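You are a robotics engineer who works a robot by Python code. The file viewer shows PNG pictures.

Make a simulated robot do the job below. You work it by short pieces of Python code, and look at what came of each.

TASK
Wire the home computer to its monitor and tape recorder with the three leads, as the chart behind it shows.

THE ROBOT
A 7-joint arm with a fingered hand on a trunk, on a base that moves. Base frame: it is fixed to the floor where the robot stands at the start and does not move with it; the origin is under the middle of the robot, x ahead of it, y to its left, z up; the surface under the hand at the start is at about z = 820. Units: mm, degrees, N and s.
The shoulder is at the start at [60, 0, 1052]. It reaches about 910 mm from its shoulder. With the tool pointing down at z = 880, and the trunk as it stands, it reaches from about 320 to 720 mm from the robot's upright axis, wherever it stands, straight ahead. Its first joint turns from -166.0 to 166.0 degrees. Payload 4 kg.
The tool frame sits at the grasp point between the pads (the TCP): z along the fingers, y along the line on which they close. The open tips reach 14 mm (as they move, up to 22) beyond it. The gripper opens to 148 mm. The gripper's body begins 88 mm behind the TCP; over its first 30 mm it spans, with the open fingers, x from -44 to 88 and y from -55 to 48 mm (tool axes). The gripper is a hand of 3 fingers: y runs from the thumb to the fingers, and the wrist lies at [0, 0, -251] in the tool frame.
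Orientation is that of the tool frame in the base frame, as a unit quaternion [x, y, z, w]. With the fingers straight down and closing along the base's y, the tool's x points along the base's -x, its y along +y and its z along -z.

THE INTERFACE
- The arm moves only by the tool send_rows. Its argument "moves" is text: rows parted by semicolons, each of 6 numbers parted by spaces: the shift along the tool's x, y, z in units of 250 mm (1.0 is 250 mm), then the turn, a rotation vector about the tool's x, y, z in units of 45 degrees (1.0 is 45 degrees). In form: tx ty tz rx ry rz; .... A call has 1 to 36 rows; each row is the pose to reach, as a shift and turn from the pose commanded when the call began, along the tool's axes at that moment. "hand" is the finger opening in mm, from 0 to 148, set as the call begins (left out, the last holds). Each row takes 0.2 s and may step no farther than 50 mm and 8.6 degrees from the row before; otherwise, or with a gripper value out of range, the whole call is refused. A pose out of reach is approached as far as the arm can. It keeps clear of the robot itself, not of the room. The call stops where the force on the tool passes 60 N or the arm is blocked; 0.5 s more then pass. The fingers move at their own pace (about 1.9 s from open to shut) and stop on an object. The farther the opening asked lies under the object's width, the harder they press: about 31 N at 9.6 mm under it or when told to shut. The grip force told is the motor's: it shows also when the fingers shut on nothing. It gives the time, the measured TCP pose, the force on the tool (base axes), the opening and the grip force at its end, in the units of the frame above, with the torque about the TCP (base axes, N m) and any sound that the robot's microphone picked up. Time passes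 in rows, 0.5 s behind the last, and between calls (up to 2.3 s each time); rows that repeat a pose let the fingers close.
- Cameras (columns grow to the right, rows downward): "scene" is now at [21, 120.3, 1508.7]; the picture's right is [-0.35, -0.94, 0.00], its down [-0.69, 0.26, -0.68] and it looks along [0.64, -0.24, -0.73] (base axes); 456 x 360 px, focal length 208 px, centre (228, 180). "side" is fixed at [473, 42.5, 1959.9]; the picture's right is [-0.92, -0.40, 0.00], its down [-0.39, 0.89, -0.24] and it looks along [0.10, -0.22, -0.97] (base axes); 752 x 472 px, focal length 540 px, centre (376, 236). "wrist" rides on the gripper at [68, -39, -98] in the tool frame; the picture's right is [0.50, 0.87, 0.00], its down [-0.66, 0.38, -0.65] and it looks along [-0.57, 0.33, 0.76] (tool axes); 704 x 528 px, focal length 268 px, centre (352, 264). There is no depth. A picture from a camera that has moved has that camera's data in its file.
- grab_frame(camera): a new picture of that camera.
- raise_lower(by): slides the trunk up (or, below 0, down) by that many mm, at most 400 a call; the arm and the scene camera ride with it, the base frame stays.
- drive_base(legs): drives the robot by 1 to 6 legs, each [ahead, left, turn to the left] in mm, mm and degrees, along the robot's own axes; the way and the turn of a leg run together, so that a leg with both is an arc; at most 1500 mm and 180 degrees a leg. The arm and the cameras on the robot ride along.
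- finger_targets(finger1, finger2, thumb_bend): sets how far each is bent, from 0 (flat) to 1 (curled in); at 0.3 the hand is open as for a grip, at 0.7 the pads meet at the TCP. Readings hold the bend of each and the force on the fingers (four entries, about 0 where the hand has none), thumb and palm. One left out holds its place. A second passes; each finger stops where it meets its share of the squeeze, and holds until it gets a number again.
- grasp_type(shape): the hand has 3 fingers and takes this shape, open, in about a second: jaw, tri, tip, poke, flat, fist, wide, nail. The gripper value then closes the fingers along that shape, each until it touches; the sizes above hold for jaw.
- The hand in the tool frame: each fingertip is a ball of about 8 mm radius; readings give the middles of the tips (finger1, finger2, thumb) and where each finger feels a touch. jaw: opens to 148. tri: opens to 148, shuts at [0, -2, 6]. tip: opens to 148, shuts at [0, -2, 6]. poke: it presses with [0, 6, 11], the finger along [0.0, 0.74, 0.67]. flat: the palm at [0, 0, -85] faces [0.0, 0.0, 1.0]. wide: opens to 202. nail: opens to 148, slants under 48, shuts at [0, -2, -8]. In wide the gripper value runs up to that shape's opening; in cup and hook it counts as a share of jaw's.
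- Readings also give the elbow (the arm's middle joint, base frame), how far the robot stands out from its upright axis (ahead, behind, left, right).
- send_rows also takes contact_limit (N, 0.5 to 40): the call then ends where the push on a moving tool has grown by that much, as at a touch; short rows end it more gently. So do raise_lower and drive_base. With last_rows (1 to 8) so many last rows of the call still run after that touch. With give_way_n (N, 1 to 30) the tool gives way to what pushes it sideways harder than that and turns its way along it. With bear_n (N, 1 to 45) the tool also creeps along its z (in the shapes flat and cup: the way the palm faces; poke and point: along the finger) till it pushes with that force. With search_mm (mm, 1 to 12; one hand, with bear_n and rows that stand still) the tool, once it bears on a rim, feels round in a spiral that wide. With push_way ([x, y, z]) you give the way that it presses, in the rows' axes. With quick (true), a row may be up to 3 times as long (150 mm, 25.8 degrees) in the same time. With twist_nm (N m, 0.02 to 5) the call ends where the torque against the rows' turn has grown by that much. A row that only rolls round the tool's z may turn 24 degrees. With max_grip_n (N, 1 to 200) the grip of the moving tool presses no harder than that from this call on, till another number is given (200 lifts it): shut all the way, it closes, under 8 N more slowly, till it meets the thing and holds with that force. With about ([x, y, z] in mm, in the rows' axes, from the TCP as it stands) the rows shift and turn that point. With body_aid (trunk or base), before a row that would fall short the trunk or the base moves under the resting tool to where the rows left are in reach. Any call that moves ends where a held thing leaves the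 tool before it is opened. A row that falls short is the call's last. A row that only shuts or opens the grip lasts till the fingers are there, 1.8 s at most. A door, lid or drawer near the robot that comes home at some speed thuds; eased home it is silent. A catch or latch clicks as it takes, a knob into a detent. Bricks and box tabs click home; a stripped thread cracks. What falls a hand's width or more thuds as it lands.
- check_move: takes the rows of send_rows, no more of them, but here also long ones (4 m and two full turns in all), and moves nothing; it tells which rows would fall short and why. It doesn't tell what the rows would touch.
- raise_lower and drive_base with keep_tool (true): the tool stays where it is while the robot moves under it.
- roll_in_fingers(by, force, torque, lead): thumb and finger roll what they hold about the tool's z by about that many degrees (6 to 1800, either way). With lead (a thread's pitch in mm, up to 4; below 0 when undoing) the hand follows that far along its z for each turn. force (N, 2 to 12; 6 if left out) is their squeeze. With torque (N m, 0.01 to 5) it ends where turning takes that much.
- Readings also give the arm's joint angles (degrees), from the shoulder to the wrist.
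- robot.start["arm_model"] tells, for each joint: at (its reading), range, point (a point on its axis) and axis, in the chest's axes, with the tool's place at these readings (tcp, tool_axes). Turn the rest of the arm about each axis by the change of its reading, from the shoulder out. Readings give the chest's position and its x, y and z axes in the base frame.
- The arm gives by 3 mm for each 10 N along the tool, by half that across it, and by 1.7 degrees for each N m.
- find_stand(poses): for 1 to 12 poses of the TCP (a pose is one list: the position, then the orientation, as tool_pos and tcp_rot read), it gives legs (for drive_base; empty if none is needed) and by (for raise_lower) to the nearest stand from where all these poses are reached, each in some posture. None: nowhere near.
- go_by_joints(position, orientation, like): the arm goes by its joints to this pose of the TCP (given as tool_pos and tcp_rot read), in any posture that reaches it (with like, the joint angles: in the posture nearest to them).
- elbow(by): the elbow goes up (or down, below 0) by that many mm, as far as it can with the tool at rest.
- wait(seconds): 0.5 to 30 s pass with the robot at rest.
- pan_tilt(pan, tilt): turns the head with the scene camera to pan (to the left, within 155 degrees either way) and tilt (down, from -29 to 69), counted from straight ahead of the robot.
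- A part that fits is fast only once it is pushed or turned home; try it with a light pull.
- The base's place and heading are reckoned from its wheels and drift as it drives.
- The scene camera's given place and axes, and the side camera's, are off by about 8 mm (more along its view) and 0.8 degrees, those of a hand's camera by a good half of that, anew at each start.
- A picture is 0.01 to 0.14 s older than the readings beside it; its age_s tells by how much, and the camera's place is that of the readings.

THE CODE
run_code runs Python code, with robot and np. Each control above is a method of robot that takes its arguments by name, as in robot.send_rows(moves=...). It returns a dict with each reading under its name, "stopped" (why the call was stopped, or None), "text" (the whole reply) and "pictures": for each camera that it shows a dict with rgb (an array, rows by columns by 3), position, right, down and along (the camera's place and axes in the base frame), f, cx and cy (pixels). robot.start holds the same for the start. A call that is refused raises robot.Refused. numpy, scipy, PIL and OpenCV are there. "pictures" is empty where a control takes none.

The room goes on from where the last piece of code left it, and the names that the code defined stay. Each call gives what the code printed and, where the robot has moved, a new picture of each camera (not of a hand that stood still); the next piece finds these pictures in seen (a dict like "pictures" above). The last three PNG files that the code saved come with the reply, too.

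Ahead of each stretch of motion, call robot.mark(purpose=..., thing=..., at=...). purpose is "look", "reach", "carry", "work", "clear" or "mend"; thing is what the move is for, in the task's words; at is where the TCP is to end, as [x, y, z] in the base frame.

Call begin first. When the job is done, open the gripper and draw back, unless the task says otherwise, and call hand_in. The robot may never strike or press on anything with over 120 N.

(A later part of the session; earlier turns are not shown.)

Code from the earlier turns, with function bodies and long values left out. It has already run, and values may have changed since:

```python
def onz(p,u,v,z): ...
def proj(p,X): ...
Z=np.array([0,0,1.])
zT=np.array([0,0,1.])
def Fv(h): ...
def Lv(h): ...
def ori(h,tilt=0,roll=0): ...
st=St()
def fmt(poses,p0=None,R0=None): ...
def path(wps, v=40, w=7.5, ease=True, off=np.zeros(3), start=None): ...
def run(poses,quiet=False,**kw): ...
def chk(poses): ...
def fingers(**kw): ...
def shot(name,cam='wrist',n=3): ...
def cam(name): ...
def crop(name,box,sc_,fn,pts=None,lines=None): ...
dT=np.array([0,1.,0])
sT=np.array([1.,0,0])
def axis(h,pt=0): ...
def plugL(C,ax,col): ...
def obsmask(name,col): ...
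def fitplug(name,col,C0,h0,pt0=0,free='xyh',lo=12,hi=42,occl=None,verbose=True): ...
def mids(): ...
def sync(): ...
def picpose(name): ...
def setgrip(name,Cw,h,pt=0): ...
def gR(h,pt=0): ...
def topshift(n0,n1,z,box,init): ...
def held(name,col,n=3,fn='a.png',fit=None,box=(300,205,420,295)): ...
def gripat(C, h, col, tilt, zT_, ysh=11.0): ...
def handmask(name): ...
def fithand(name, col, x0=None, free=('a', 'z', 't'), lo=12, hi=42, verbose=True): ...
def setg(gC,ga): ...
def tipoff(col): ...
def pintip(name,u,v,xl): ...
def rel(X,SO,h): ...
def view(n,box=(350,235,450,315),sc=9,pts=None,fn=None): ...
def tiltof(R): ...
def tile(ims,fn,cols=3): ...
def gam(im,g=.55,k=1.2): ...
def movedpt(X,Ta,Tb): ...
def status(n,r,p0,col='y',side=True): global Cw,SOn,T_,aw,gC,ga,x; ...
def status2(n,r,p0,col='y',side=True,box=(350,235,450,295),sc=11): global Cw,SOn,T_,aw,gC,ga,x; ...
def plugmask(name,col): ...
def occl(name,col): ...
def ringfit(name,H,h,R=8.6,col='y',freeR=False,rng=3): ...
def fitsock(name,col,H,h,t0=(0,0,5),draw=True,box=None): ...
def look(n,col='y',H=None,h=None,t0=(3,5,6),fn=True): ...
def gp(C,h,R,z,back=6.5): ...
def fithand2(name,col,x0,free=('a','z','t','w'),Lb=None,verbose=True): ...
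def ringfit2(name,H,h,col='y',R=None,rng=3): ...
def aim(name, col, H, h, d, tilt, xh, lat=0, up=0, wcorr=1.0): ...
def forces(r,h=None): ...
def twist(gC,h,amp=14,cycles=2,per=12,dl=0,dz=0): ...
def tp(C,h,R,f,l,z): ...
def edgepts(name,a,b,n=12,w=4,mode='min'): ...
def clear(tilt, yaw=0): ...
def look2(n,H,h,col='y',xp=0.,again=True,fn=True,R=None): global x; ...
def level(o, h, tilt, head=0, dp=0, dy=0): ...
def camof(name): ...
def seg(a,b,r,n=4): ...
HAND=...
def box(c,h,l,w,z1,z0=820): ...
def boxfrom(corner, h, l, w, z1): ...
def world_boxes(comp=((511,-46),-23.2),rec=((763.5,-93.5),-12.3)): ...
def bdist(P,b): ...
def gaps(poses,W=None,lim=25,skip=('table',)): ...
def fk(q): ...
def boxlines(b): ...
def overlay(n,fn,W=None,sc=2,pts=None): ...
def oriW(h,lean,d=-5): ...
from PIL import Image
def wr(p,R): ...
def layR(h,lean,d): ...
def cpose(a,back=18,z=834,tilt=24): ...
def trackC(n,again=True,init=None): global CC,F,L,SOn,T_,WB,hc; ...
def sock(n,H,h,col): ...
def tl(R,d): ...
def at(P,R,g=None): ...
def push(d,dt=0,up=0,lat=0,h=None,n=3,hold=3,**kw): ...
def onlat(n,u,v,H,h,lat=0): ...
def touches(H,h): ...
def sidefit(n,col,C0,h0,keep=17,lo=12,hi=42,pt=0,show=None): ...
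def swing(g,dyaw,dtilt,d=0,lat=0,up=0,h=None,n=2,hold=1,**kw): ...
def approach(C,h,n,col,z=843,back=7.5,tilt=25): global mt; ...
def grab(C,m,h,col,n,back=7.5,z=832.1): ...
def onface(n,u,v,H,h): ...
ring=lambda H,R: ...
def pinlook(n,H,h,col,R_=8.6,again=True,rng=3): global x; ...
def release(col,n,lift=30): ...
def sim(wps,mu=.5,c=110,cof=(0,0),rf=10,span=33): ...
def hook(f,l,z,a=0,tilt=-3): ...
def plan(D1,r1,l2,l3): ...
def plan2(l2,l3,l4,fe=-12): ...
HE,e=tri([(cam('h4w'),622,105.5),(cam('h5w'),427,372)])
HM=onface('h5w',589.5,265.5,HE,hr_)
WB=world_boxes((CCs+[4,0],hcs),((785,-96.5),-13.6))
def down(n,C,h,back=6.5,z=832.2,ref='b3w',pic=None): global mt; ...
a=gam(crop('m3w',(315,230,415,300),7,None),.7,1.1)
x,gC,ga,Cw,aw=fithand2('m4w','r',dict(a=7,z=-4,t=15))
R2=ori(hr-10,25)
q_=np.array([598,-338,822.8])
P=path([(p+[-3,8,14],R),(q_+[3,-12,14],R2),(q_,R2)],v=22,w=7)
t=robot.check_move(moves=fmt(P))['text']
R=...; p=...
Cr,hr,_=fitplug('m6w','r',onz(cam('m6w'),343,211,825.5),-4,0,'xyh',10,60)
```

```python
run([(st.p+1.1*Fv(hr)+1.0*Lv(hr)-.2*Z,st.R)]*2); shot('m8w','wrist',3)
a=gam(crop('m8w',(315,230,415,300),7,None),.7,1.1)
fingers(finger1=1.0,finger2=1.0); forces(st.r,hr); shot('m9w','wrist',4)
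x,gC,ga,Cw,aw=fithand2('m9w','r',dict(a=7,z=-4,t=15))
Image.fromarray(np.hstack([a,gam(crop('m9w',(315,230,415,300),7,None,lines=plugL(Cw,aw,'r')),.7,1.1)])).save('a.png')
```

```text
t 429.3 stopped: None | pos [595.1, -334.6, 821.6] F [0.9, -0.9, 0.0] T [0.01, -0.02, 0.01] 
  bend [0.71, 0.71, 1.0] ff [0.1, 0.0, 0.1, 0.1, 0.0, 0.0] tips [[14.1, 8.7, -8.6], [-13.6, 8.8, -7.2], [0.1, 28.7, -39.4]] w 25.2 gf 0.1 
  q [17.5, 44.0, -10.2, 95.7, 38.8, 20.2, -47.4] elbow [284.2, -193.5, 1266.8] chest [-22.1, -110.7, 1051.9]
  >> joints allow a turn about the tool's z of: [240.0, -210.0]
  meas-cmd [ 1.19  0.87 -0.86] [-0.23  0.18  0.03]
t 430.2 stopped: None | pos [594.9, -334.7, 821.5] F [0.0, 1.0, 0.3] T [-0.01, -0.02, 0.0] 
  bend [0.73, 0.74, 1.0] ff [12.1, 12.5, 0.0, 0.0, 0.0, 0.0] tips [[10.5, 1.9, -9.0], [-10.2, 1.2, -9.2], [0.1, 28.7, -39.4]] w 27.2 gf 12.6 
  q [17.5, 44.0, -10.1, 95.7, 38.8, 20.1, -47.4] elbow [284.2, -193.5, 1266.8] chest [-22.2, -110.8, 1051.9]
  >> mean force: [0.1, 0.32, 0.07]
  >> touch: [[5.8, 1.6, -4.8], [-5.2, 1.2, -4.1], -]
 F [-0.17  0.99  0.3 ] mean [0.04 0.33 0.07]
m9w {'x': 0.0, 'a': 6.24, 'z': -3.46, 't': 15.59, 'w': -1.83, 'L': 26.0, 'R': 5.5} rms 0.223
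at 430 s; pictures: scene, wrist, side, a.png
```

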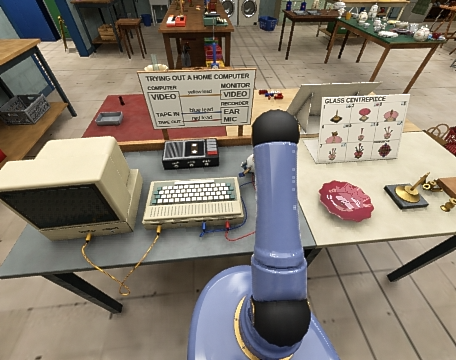

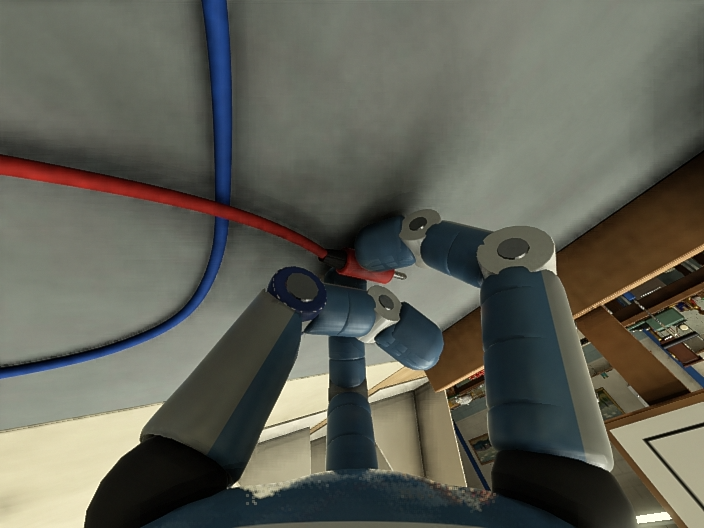

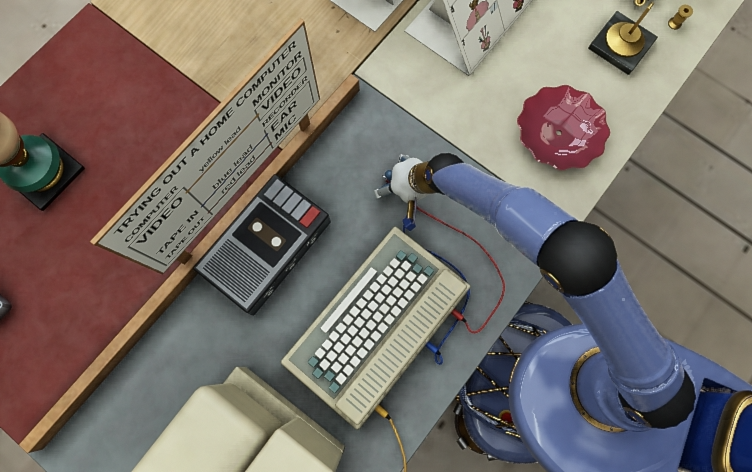

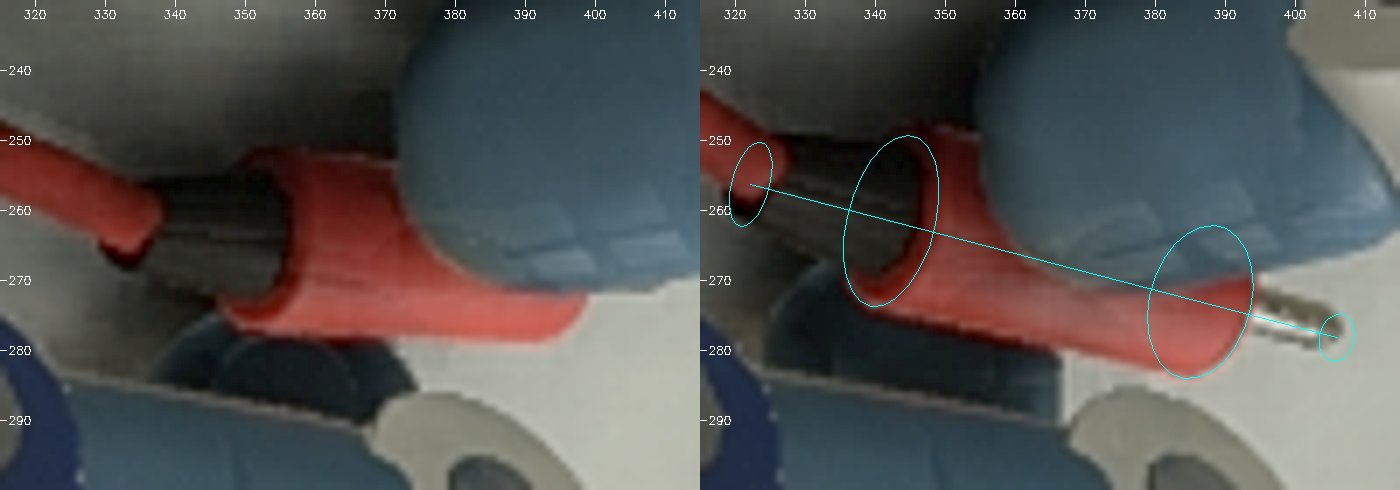

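```python
s=shot('n0s','side',3); Image.fromarray(s['rgb']).resize((1504,944),Image.BICUBIC).save('s.png')
s=shot('n0c','scene',3); Image.fromarray(s['rgb']).resize((1368,1080),Image.BICUBIC).save('c.png')
s=shot('n0w','wrist',3); Image.fromarray(s['rgb']).resize((1408,1056),Image.BICUBIC).save('w.png')
print(st.r['text'])
print(WB)
```

```text
t: 430.2
tool_pos: [594.9, -334.7, 821.5]
tcp_rot: [0.747, 0.629, 0.138, 0.165]
force: [0.0, 1.0, 0.3]
mean force: [0.1, 0.32, 0.07]
torque: [-0.01, -0.02, 0.0]
gripper_width: 27.2
grasp_force: 12.6
shape: fingers
bend: [0.73, 0.74, 1.0]
finger forces: [12.1, 12.5, 0.0, 0.0, 0.0, 0.0]
fingertips: [[10.5, 1.9, -9.0], [-10.2, 1.2, -9.2], [0.1, 28.7, -39.4]]
touch: [[5.8, 1.6, -4.8], [-5.2, 1.2, -4.1], -]
joint angles: [17.5, 44.0, -10.1, 95.7, 38.8, 20.1, -47.4]
elbow: [284.2, -193.5, 1266.8]
trunk travel left (down, up): [-486.0, 104.0]
robot x, y, heading: [-22.6, -110.7, -0.1]
stands out: [645.0, 336.0, 314.0, 307.0]
chest position: [-22.2, -110.8, 1051.9]
chest axes: [[1.0, 0.0045, -0.0001], [-0.0045, 1.0, 0.0], [0.0001, 0.0, 1.0]]
head pan, tilt: [-20.7, 47.2]
{'monbase': {'c': array([621.76, 315.32]), 'h': -13, 'l': 262, 'w': 290, 'z0': 820, 'z1': 895}, 'monfront': {'c': array([548.68, 335.19]), 'h': -13, 'l': 112, 'w': 290, 'z0': 820, 'z1': 1105}, 'monrear': {'c': array([675.86, 310.02]), 'h': -13, 'l': 152, 'w': 225, 'z0': 820, 'z1': 1070}, 'comp': {'c': array([498.59, -35.41]), 'h': np.float64(-15.649299928441671), 'l': 196, 'w': 356, 'z0': 820, 'z1': 870}, 'comprear': {'c': array([434.07, -17.34]), 'h': np.float64(-15.649299928441671), 'l': 58, 'w': 345, 'z0': 820, 'z1': 886}, 'keys': {'c': array([519.77, -41.35]), 'h': np.float64(-15.649299928441671), 'l': 112, 'w': 312, 'z0': 820, 'z1': 885}, 'rec': {'c': array([786.5,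 -93. ]), 'h': -13.6, 'l': 148, 'w': 258, 'z0': 820, 'z1': 882}, 'rail': {'c': array([894.5,   3.5]), 'h': -14, 'l': 22, 'w': 1100, 'z0': 820, 'z1': 885}, 'chart': {'c': array([ 866.5, -136.5]), 'h': -14, 'l': 16, 'w': 370, 'z0': 880, 'z1': 1200}, 'table': {'c': array([600.,   0.]), 'h': -14, 'l': 2000, 'w': 2000, 'z0': 700, 'z1': 820}}
at 430 s; pictures: s.png, c.png, w.png
```

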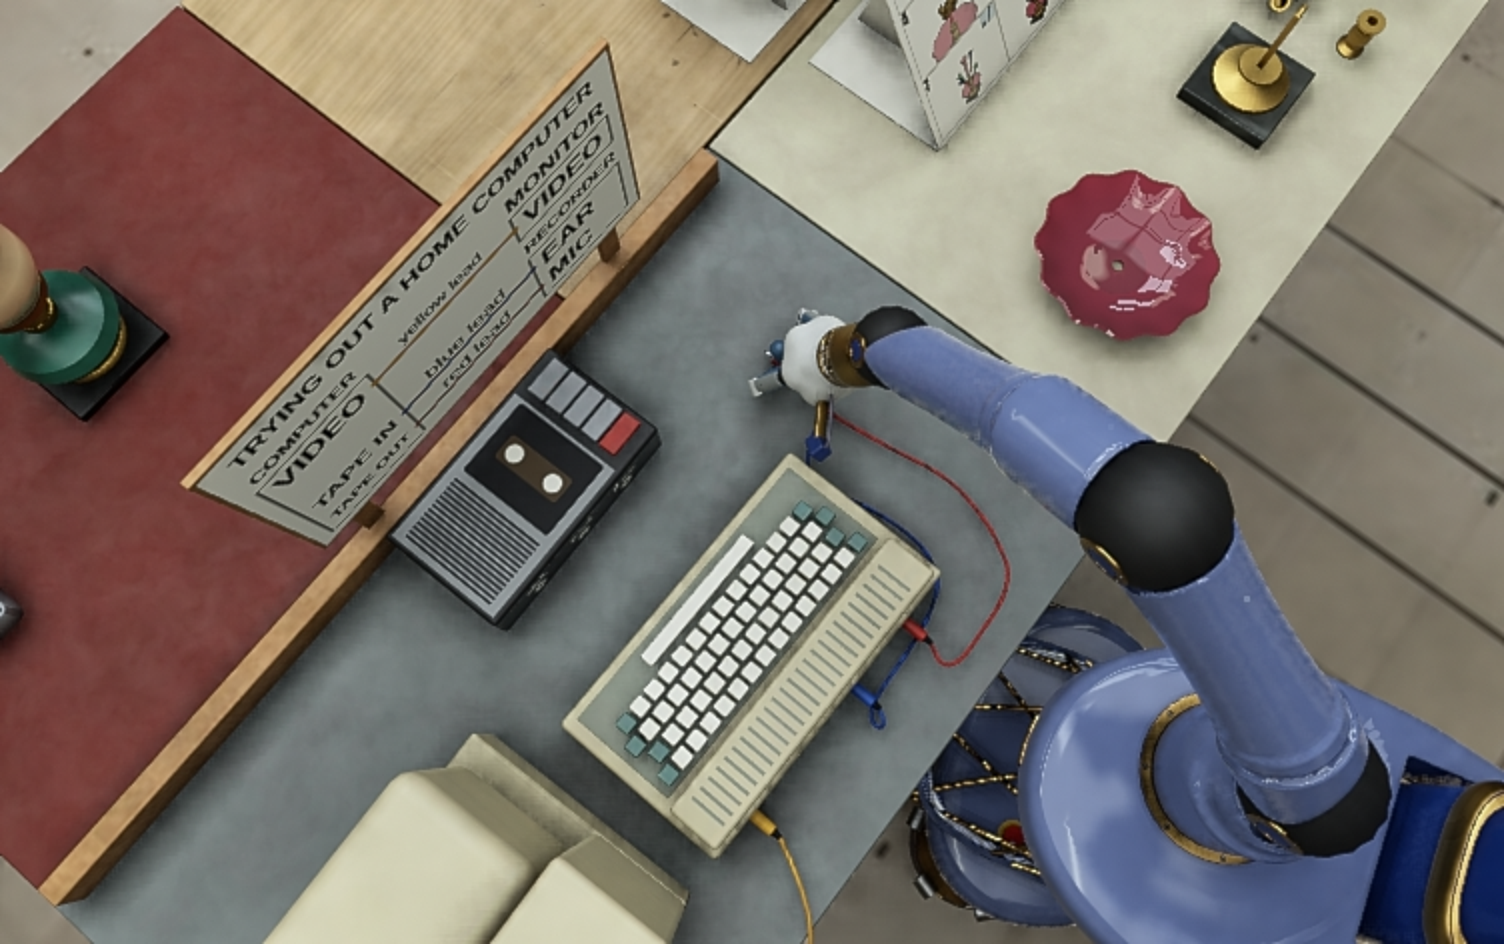

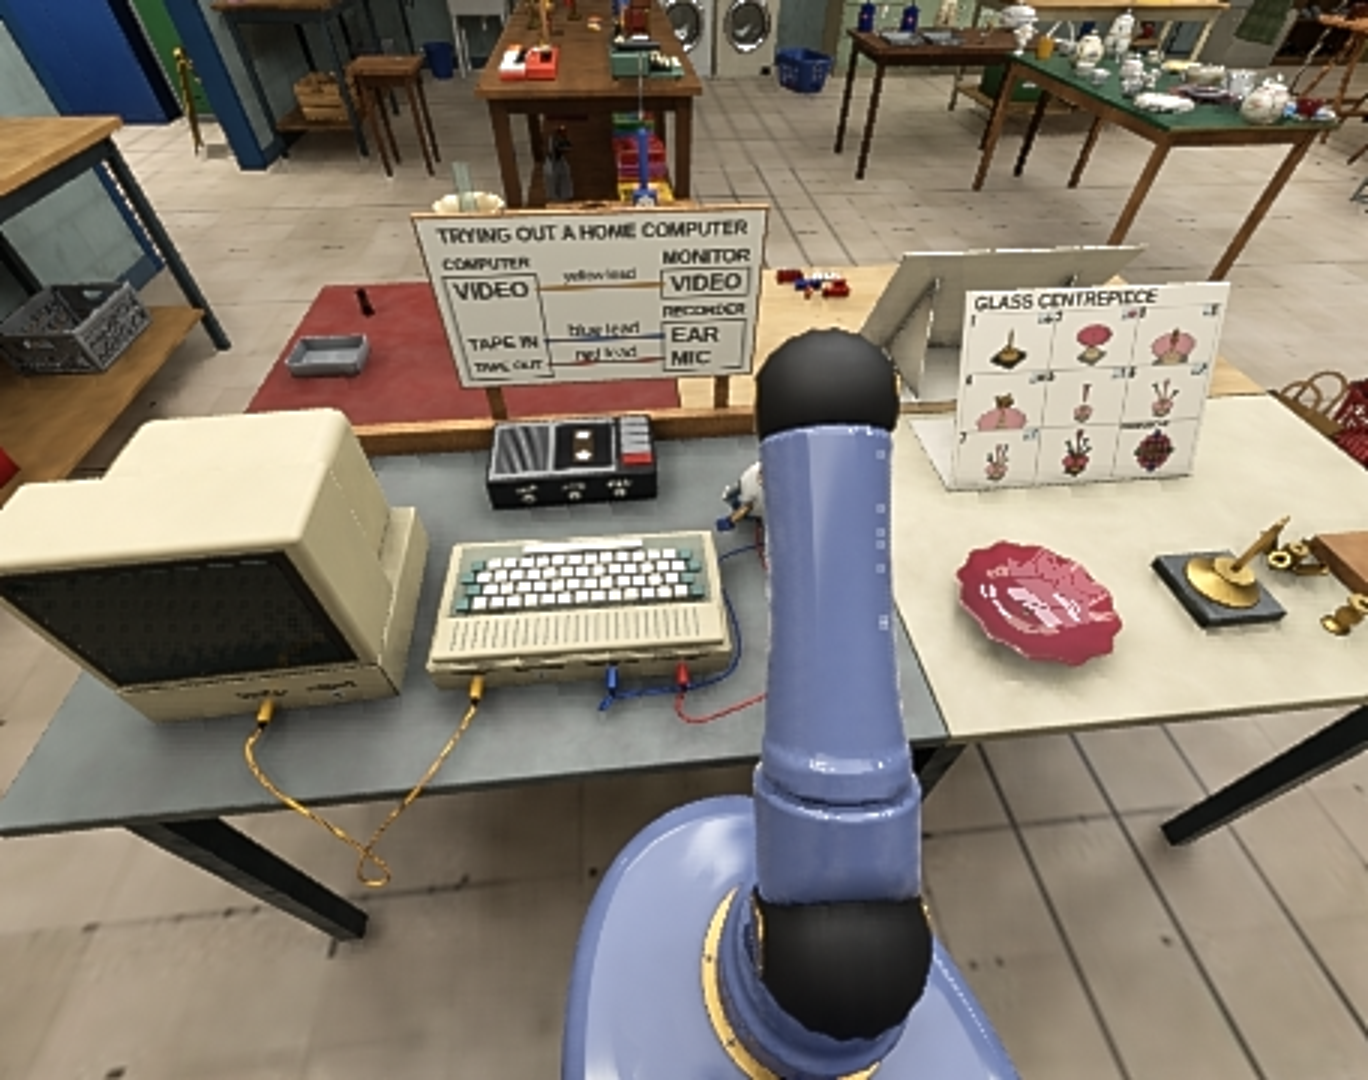

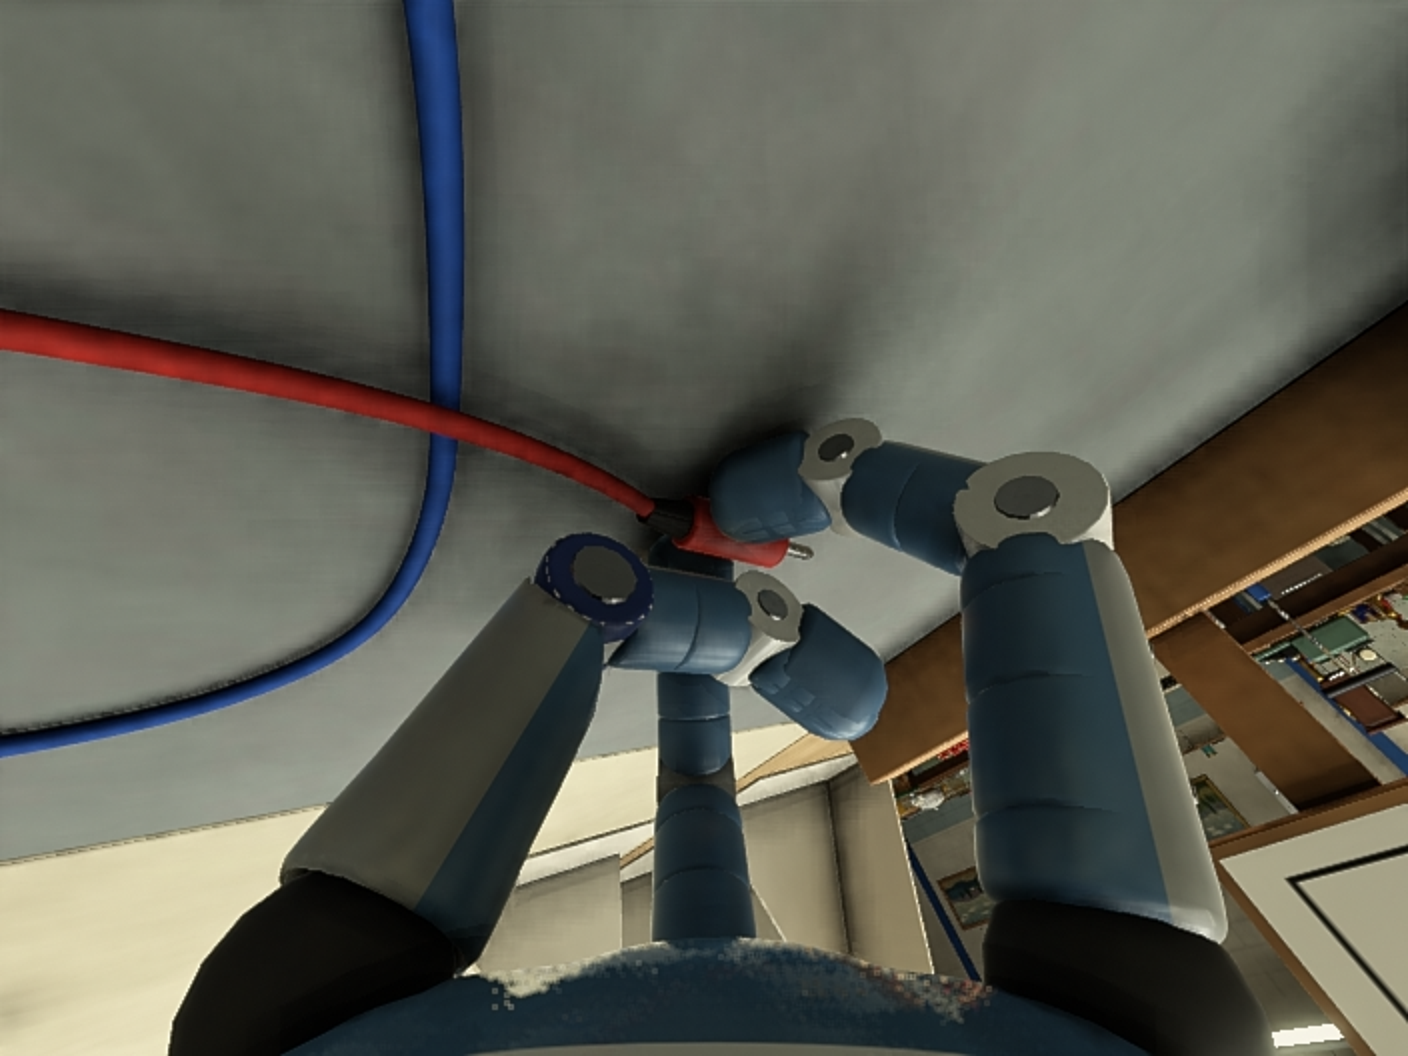

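```python
print({k:[(np.round(P).tolist(),r) for P,r in v] for k,v in HAND.items()})
hc=-13.6; F,L=Fv(hc),Lv(hc)
print(HM,HE,dT,sT,zT)
R21=ori(hc,21); pre=HM-12*F-R21@(gC+ga*26.7)
print(pre, wr(pre,R21))
gPin=np.array([0,1.2,-4.3])
for d,t in [(0,21),(9,21),(17.5,21),(21,26),(28.5,30),(37.5,36)]:
    Pc=pre+R21@gPin+d*F; R=ori(hc,t); p=Pc-R@gPin
    print(d,t,wr(p,R),gaps([(p,R)],lim=30))
```

```text
{'f1': [([14.0, 8.0, -8.0], 9), ([20.0, 11.0, -10.0], 9), ([26.0, 15.0, -13.0], 9), ([32.0, 18.0, -15.0], 9), ([32.0, 18.0, -15.0], 12), ([37.0, 21.0, -24.0], 12), ([43.0, 24.0, -33.0], 12), ([48.0, 27.0, -42.0], 12), ([48.0, 27.0, -42.0], 13), ([43.0, 25.0, -60.0], 13), ([37.0, 24.0, -77.0], 13), ([32.0, 22.0, -95.0], 13)], 'f2': [([-14.0, 8.0, -8.0], 9), ([-20.0, 11.0, -10.0], 9), ([-26.0, 15.0, -13.0], 9), ([-32.0, 18.0, -15.0], 9), ([-32.0, 18.0, -15.0], 12), ([-37.0, 21.0, -24.0], 12), ([-43.0, 24.0, -33.0], 12), ([-48.0, 27.0, -42.0], 12), ([-48.0, 27.0, -42.0], 13), ([-43.0, 25.0, -60.0], 13), ([-37.0, 24.0, -77.0], 13), ([-32.0, 22.0, -95.0], 13)], 'th': [([0.0, 28.0, -39.0], 9), ([0.0, 22.0, -33.0], 9), ([0.0, 16.0, -28.0], 9), ([0.0, 10.0, -22.0], 9), ([0.0, 10.0, -22.0], 11), ([0.0, -1.0, -22.0], 11), ([0.0, -11.0, -22.0], 11), ([0.0, -22.0, -22.0], 11), ([0.0, -22.0, -22.0], 13), ([0.0, -29.0, -45.0], 13), ([0.0, -35.0, -67.0], 13), ([0.0, -42.0, -90.0], 13)], 'body': [([0.0, 0.0, -130.0], 46), ([0.0, 0.0, -160.0], 46), ([0.0, 0.0, -160.0], 42), ([0.0, 0.0, -190.0], 42), ([0.0, 0.0, -221.0], 42), ([0.0, 0.0, -251.0], 42), ([0.0, 0.0, -251.0], 52)], 'cam': [([68.0, -39.0, -104.0], 20), ([68.0, -39.0, -110.0], 10), ([57.0, -33.0, -115.0], 10), ([46.0, -26.0, -120.0], 10), ([35.0, -20.0, -125.0], 10)]}
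[728.51  -6.63 842.9 ] [ 695.57 -142.8   844.27] [0. 1. 0.] [1. 0. 0.] [0. 0. 1.]
[686.77   4.35 834.91] (array([ 599.,   26., 1069.]), 578)
0 21 (array([ 599.,   26., 1069.]), 578) {('f1', 'rec'): (22.4, 0), ('f2', 'rec'): (22.4, 0), ('th', 'comp'): (8.6, 0), ('th', 'keys'): (15.3, 0), ('th', 'rec'): (24.7, 0), ('cam', 'comp'): (28.0, 0), ('cam', 'keys'): (16.9, 0)}
9 21 (array([ 608.,   23., 1069.]), 586) {('f1', 'rec'): (13.4, 0), ('f2', 'rec'): (13.4, 0), ('th', 'comp'): (15.7, 0), ('th', 'keys'): (22.5, 0), ('th', 'rec'): (15.7, 0), ('cam', 'comp'): (28.3, 0), ('cam', 'keys'): (21.7, 0)}
17.5 21 (array([ 616.,   21., 1069.]), 594) {('f1', 'rec'): (4.9, 0), ('f2', 'rec'): (4.9, 0), ('th', 'comp'): (23.2, 0), ('th', 'keys'): (29.9, 0), ('th', 'rec'): (7.2, 0), ('cam', 'keys'): (27.3, 0)}
21 26 (array([ 601.,   25., 1061.]), 579) {('f1', 'rec'): (2.8, 0), ('f2', 'rec'): (2.8, 0), ('th', 'comp'): (19.1, 0), ('th', 'keys'): (25.8, 0), ('th', 'rec'): (7.4, 0), ('cam', 'comp'): (22.7, 0), ('cam', 'keys'): (20.6, 0)}
28.5 30 (array([ 593.,   27., 1052.]), 572) {('f1', 'rec'): (-3.5, 0), ('f2', 'rec'): (-3.5, 0), ('th', 'comp'): (16.9, 0), ('th', 'keys'): (27.9, 0), ('th', 'rec'): (2.9, 0), ('cam', 'comp'): (18.1, 0), ('cam', 'keys'): (19.3, 0)}
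37.5 36 (array([ 581.,   30., 1038.]), 561) {('f1', 'rec'): (-10.6, 0), ('f2', 'rec'): (-10.6, 0), ('th', 'comp'): (14.7, 0), ('th', 'rec'): (-1.4, 0), ('cam', 'comp'): (10.9, 0), ('cam', 'keys'): (17.8, 0)}
at 430 s; pictures: none, as the robot has not moved
```

```python
robot.mark(purpose='carry',thing='red lead plug to the recorder MIC socket',at=[690,4,835])
R0=st.R.copy()
W=[((588,-333,850),R0),((540,-305,960),ori(-11,27)),((470,-255,1125),ori(-12,32)),((435,-170,1220),ori(hc,34)),((495,-75,1190),ori(hc,32)),((590,-15,1075),ori(hc,27)),((668,5,935),ori(hc,21))]
P=path(W,v=36); print(len(P)); T1=np.array([335,-120,843.])
print([int(np.linalg.norm(p-T1)) for p,R in P]); print([wr(p,R)[1] for p,R in P]); print(gaps(P,lim=40)); chk(P)
```

```text
28
[334, 328, 317, 307, 300, 299, 302, 309, 320, 332, 345, 363, 381, 392, 391, 387, 385, 384, 379, 373, 366, 361, 359, 358, 359, 362, 365, 367]
[495, 488, 475, 461, 449, 440, 434, 430, 429, 430, 434, 442, 453, 459, 460, 466, 477, 487, 495, 502, 509, 517, 526, 536, 547, 559, 568, 572]
{('cam', 'comp'): (29.6, 0), ('cam', 'keys'): (35.3, 0)}
every row is in reach
fingertips at the last pose, as now bent (base frame): [[669.0, 16.0, 943.0], [663.0, -5.0, 943.0], [680.0, 2.0, 981.0]]
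at 430 s; pictures: scene, wrist, side
```

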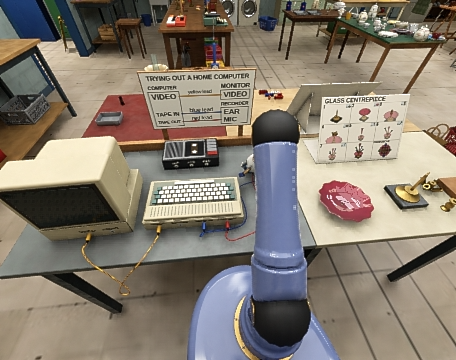

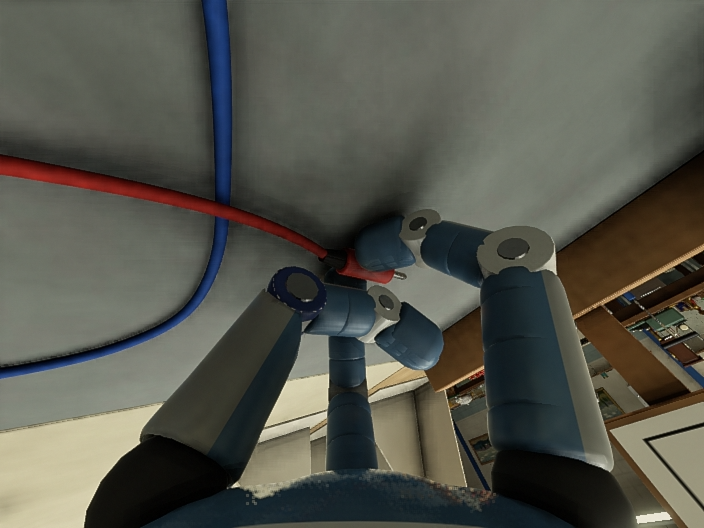

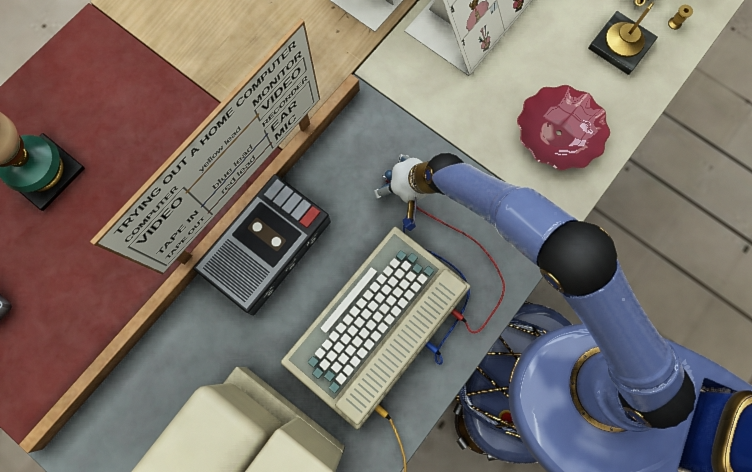

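```python
P=path(W[:-1],v=36); r=run(P)
s=shot('n1s','side',3); Image.fromarray(s['rgb'][130:440,180:560]).resize((1140,930),Image.BICUBIC).save('s.png')
s=shot('n1c','scene',3); Image.fromarray(s['rgb'][110:270,110:310]).resize((1200,960),Image.BICUBIC).save('c.png')
s=shot('n1w','wrist',3); Image.fromarray(s['rgb']).resize((1408,1056),Image.BICUBIC).save('w.png')
x,gC,ga,Cw,aw=fithand2('n1w','r',x)
```

```text
t 435.4 stopped: None | pos [590.2, -15.2, 1073.8] F [0.4, -0.3, 0.1] T [0.01, -0.01, 0.03] 
  bend [0.74, 0.74, 1.0] ff [12.8, 12.3, 0.0, 0.1, 0.0, 0.1] tips [[10.5, 1.9, -9.0], [-10.2, 1.2, -9.2], [-0.9, 27.2, -41.5]] w 27.3 gf 12.1 
  q [-10.5, 18.2, 6.0, 89.4, -19.4, 50.2, 39.1] elbow [173.5, -80.0, 1359.4] chest [-22.4, -110.7, 1051.9]
  >> touch: [[6.7, 2.3, -4.5], [-5.4, 1.4, -5.2], -]
  >> joints allow a turn about the tool's z of: [190.0, -230.0]
  meas-cmd [ 0.2 -0.2 -1.2] [0.09 0.14 0.09]
n1w {'x': 0.0, 'a': 6.76, 'z': -3.85, 't': 8.62, 'w': -0.28, 'L': 26.0, 'R': 5.5} rms 0.19
at 435 s; pictures: scene, wrist, side, s.png, c.png, w.png
```

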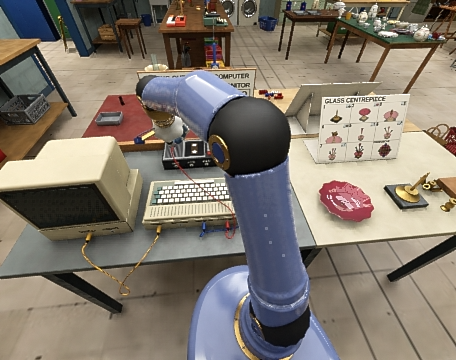

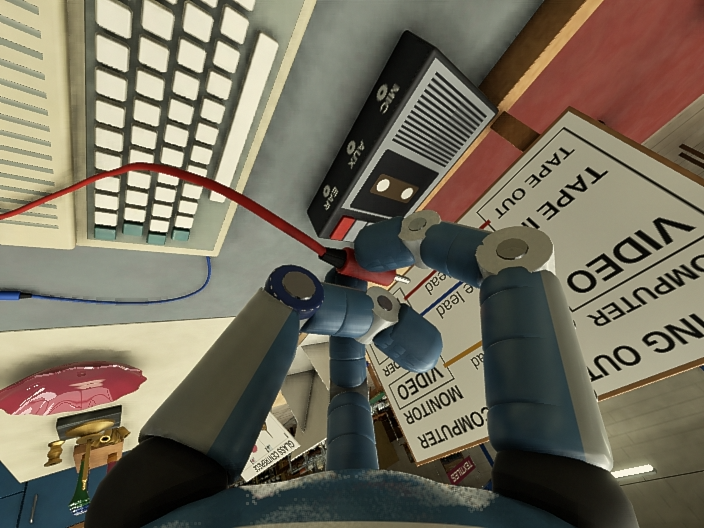

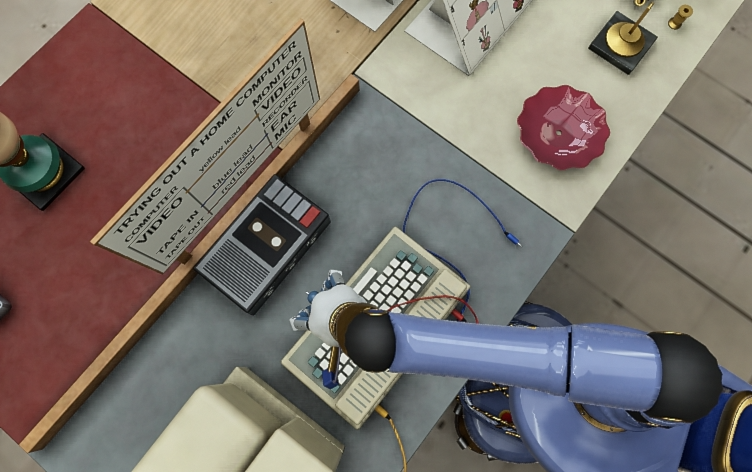

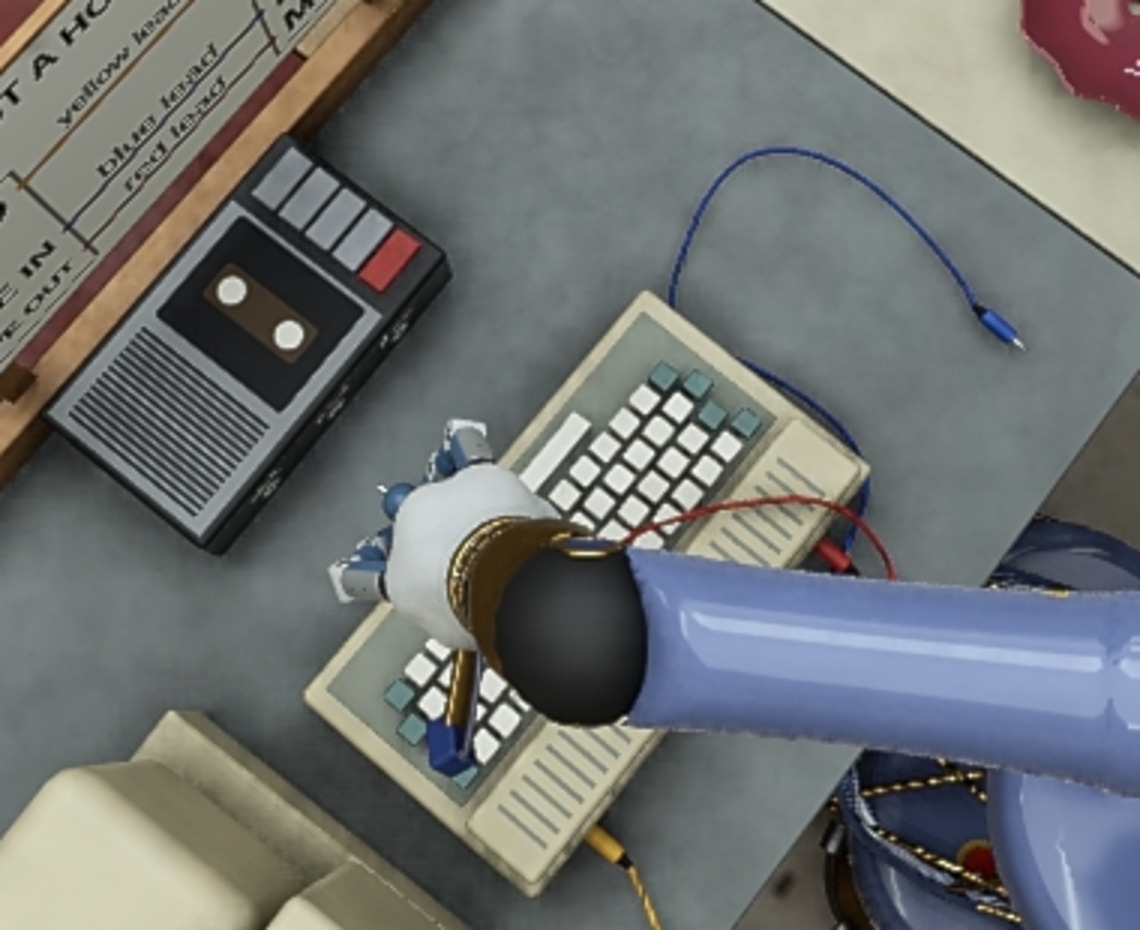

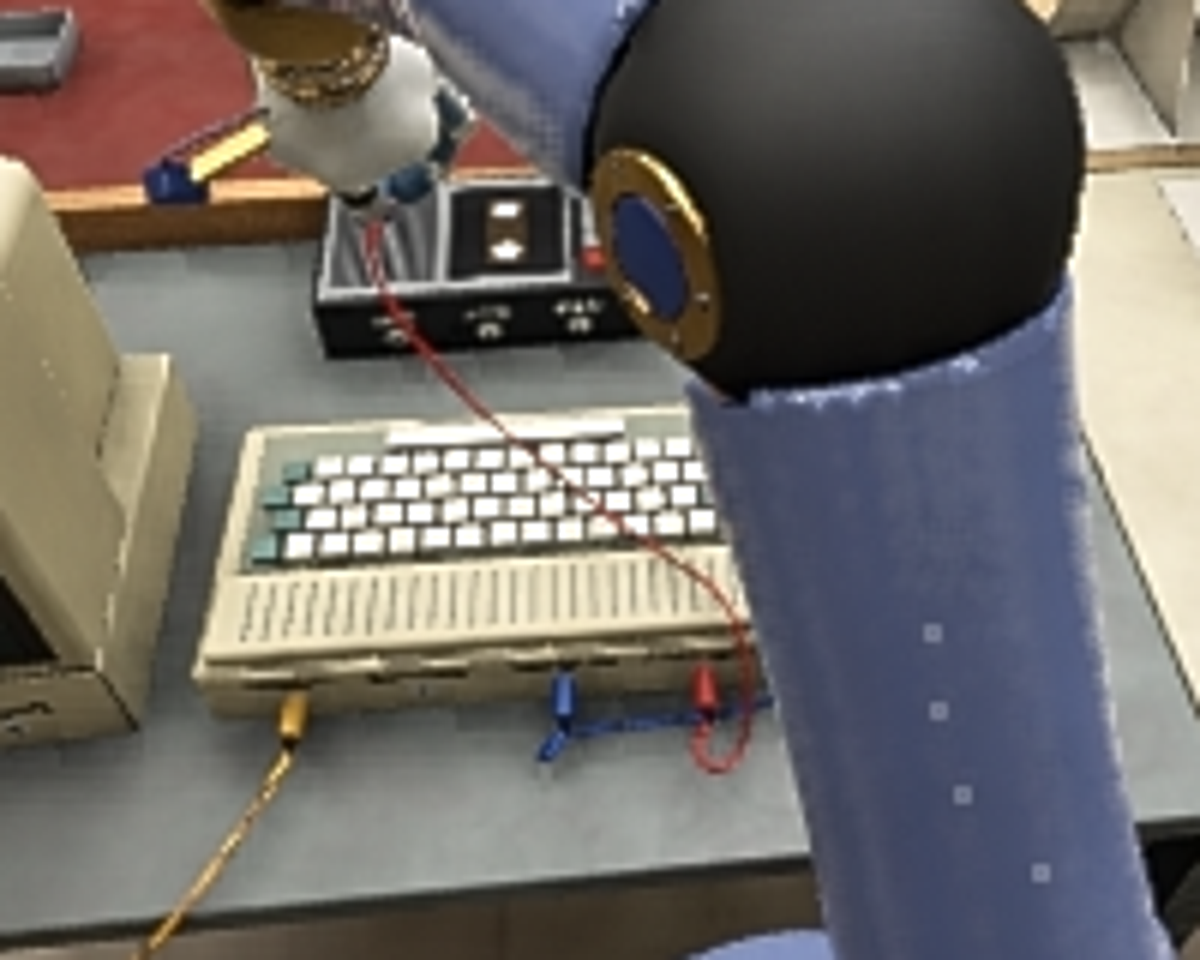

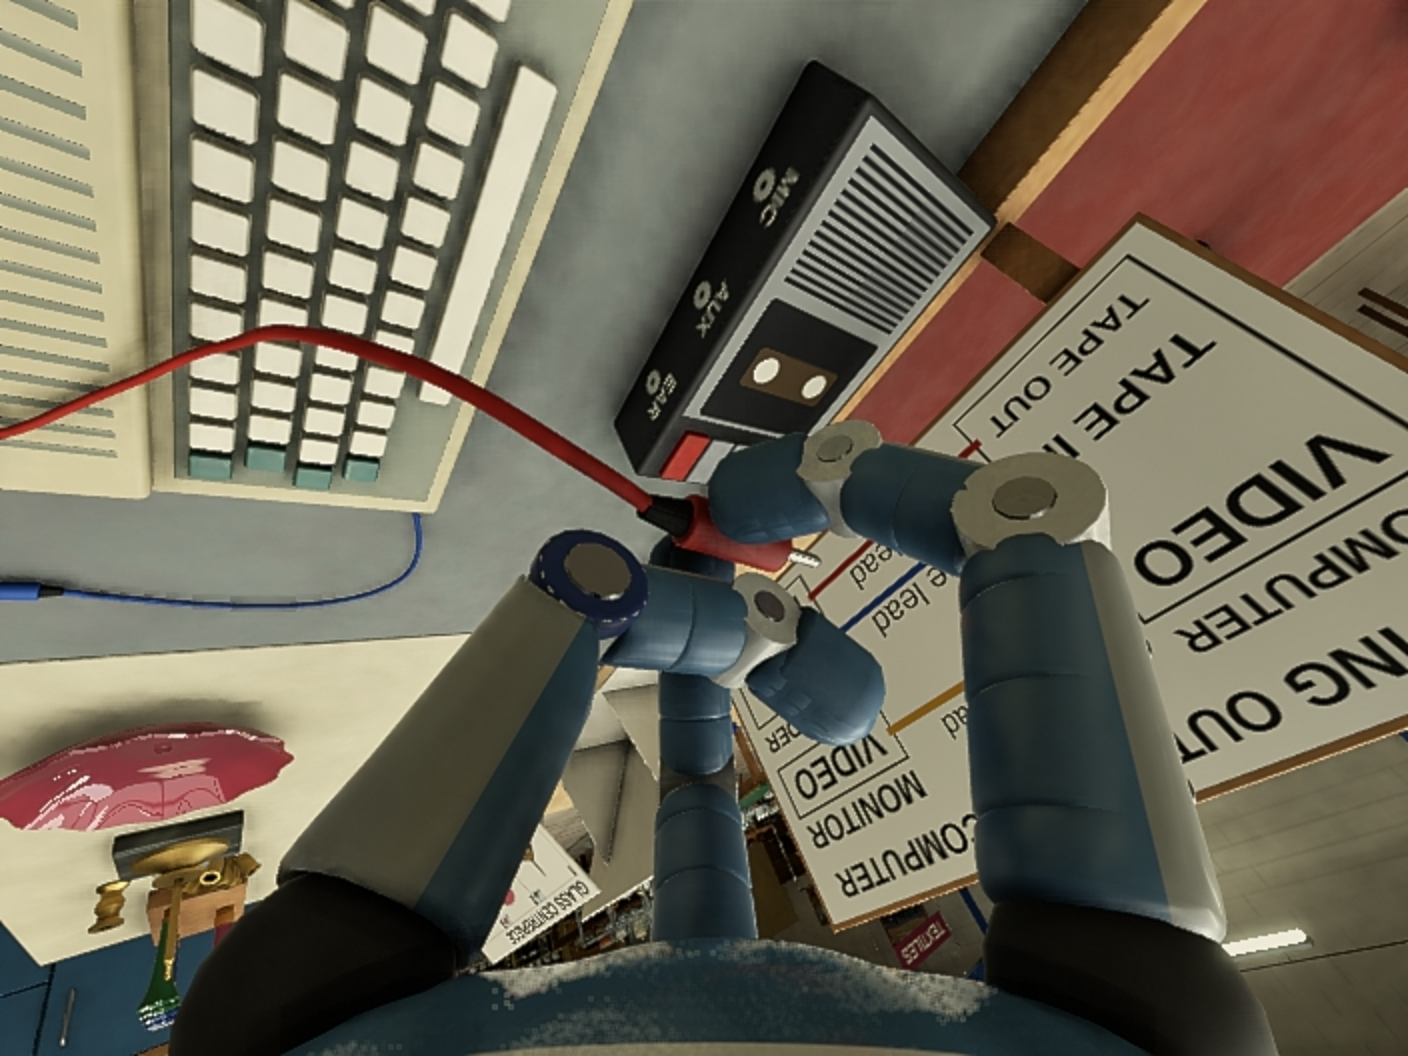

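```python
print(proj(cam('n1w'),HM),proj(cam('n1w'),HE))
P=path([((650,2,960),ori(hc,21)),((682,5,880),ori(hc,19))],v=30); print(len(P),gaps(P,lim=30)); r=run(P)
s=shot('n2w','wrist',5); x,gC,ga,Cw,aw=fithand2('n2w','r',x)
u=proj(cam('n2w'),HM).astype(int); print(u)
circ=lambda H,R_,h=None:[H+R_*(np.cos(a)*Lv(hc if h is None else h)+np.sin(a)*Z) for a in np.linspace(0,6.3,40)]
im=gam(crop('n2w',(u[0]-60,u[1]-45,u[0]+60,u[1]+45),9,None,lines=[circ(HM,7.5)],pts=[HM]),.65,1.15); Image.fromarray(im).save('a.png')
```

```text
[379.54  93.06] [325.58 191.97]
10 {}
t 438.0 stopped: None | pos [682.0, 3.5, 878.5] F [-0.9, 0.3, -0.7] T [-0.02, 0.0, -0.01] 
  bend [0.74, 0.74, 1.0] ff [13.0, 12.3, 0.1, 0.0, 0.1, 0.0] tips [[10.5, 1.9, -9.0], [-10.2, 1.2, -9.2], [-0.9, 27.2, -41.5]] w 27.0 gf 12.9 
  q [-10.2, 49.6, 5.1, 69.8, -17.9, 44.8, 37.7] elbow [314.8, -55.0, 1243.4] chest [-22.2, -110.7, 1051.9]
  >> touch: [[6.4, 2.5, -5.1], [-5.0, 0.9, -4.4], -]
  >> joints allow a turn about the tool's z of: [170.0, -230.0]
  meas-cmd [ 0.  -1.5 -1.5] [-0.12 -0.08 -0.  ]
n2w {'x': 0.0, 'a': 7.03, 'z': -3.92, 't': 8.01, 'w': 0.31, 'L': 26.0, 'R': 5.5} rms 0.163
[400 228]
at 438 s; pictures: scene, wrist, side, a.png
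```

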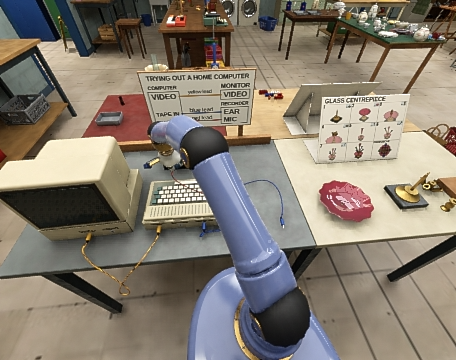

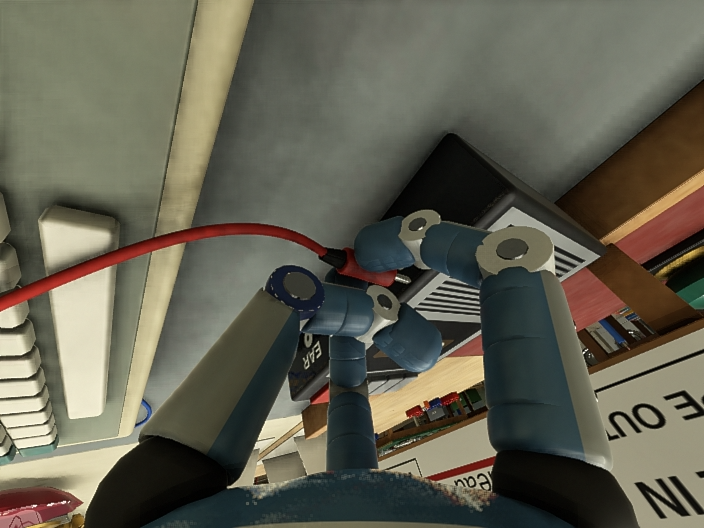

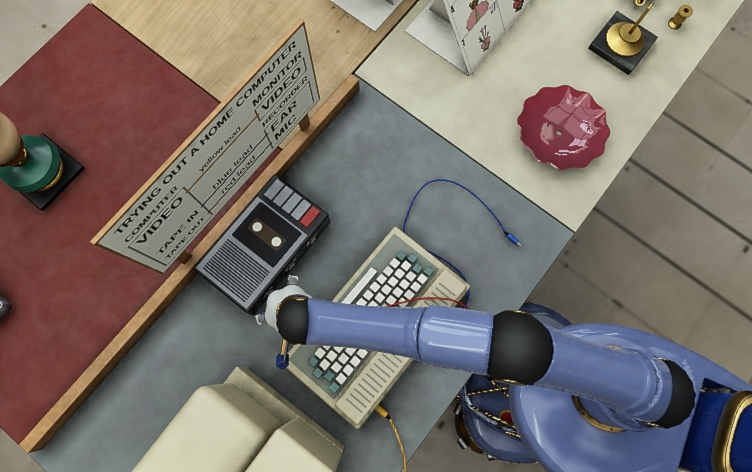

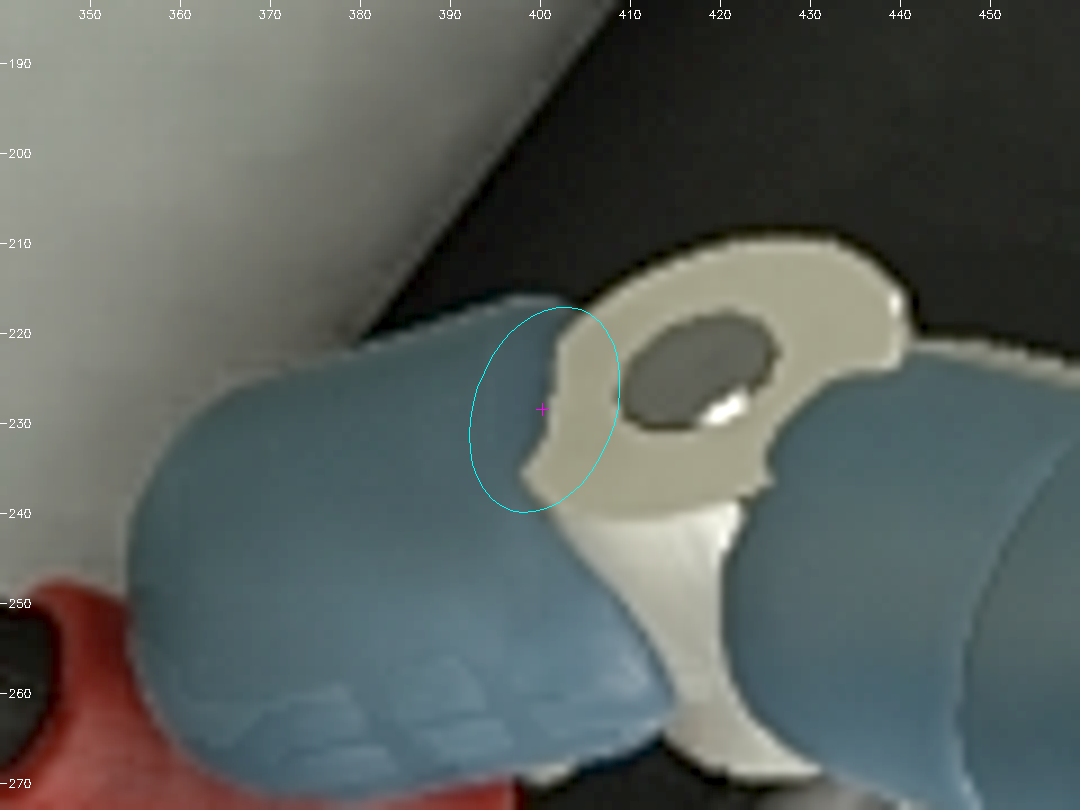

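```python
a=gam(crop('n1w',(300,20,450,250),5,None,pts=[HM,HE]),.6,1.15); b=gam(crop('n2w',(280,120,560,410),4,None,pts=[HM,HE]),.55,1.15)
Image.fromarray(a).save('a.png'); Image.fromarray(b).save('b.png')
```

```text
at 438 s; pictures: a.png, b.png
```

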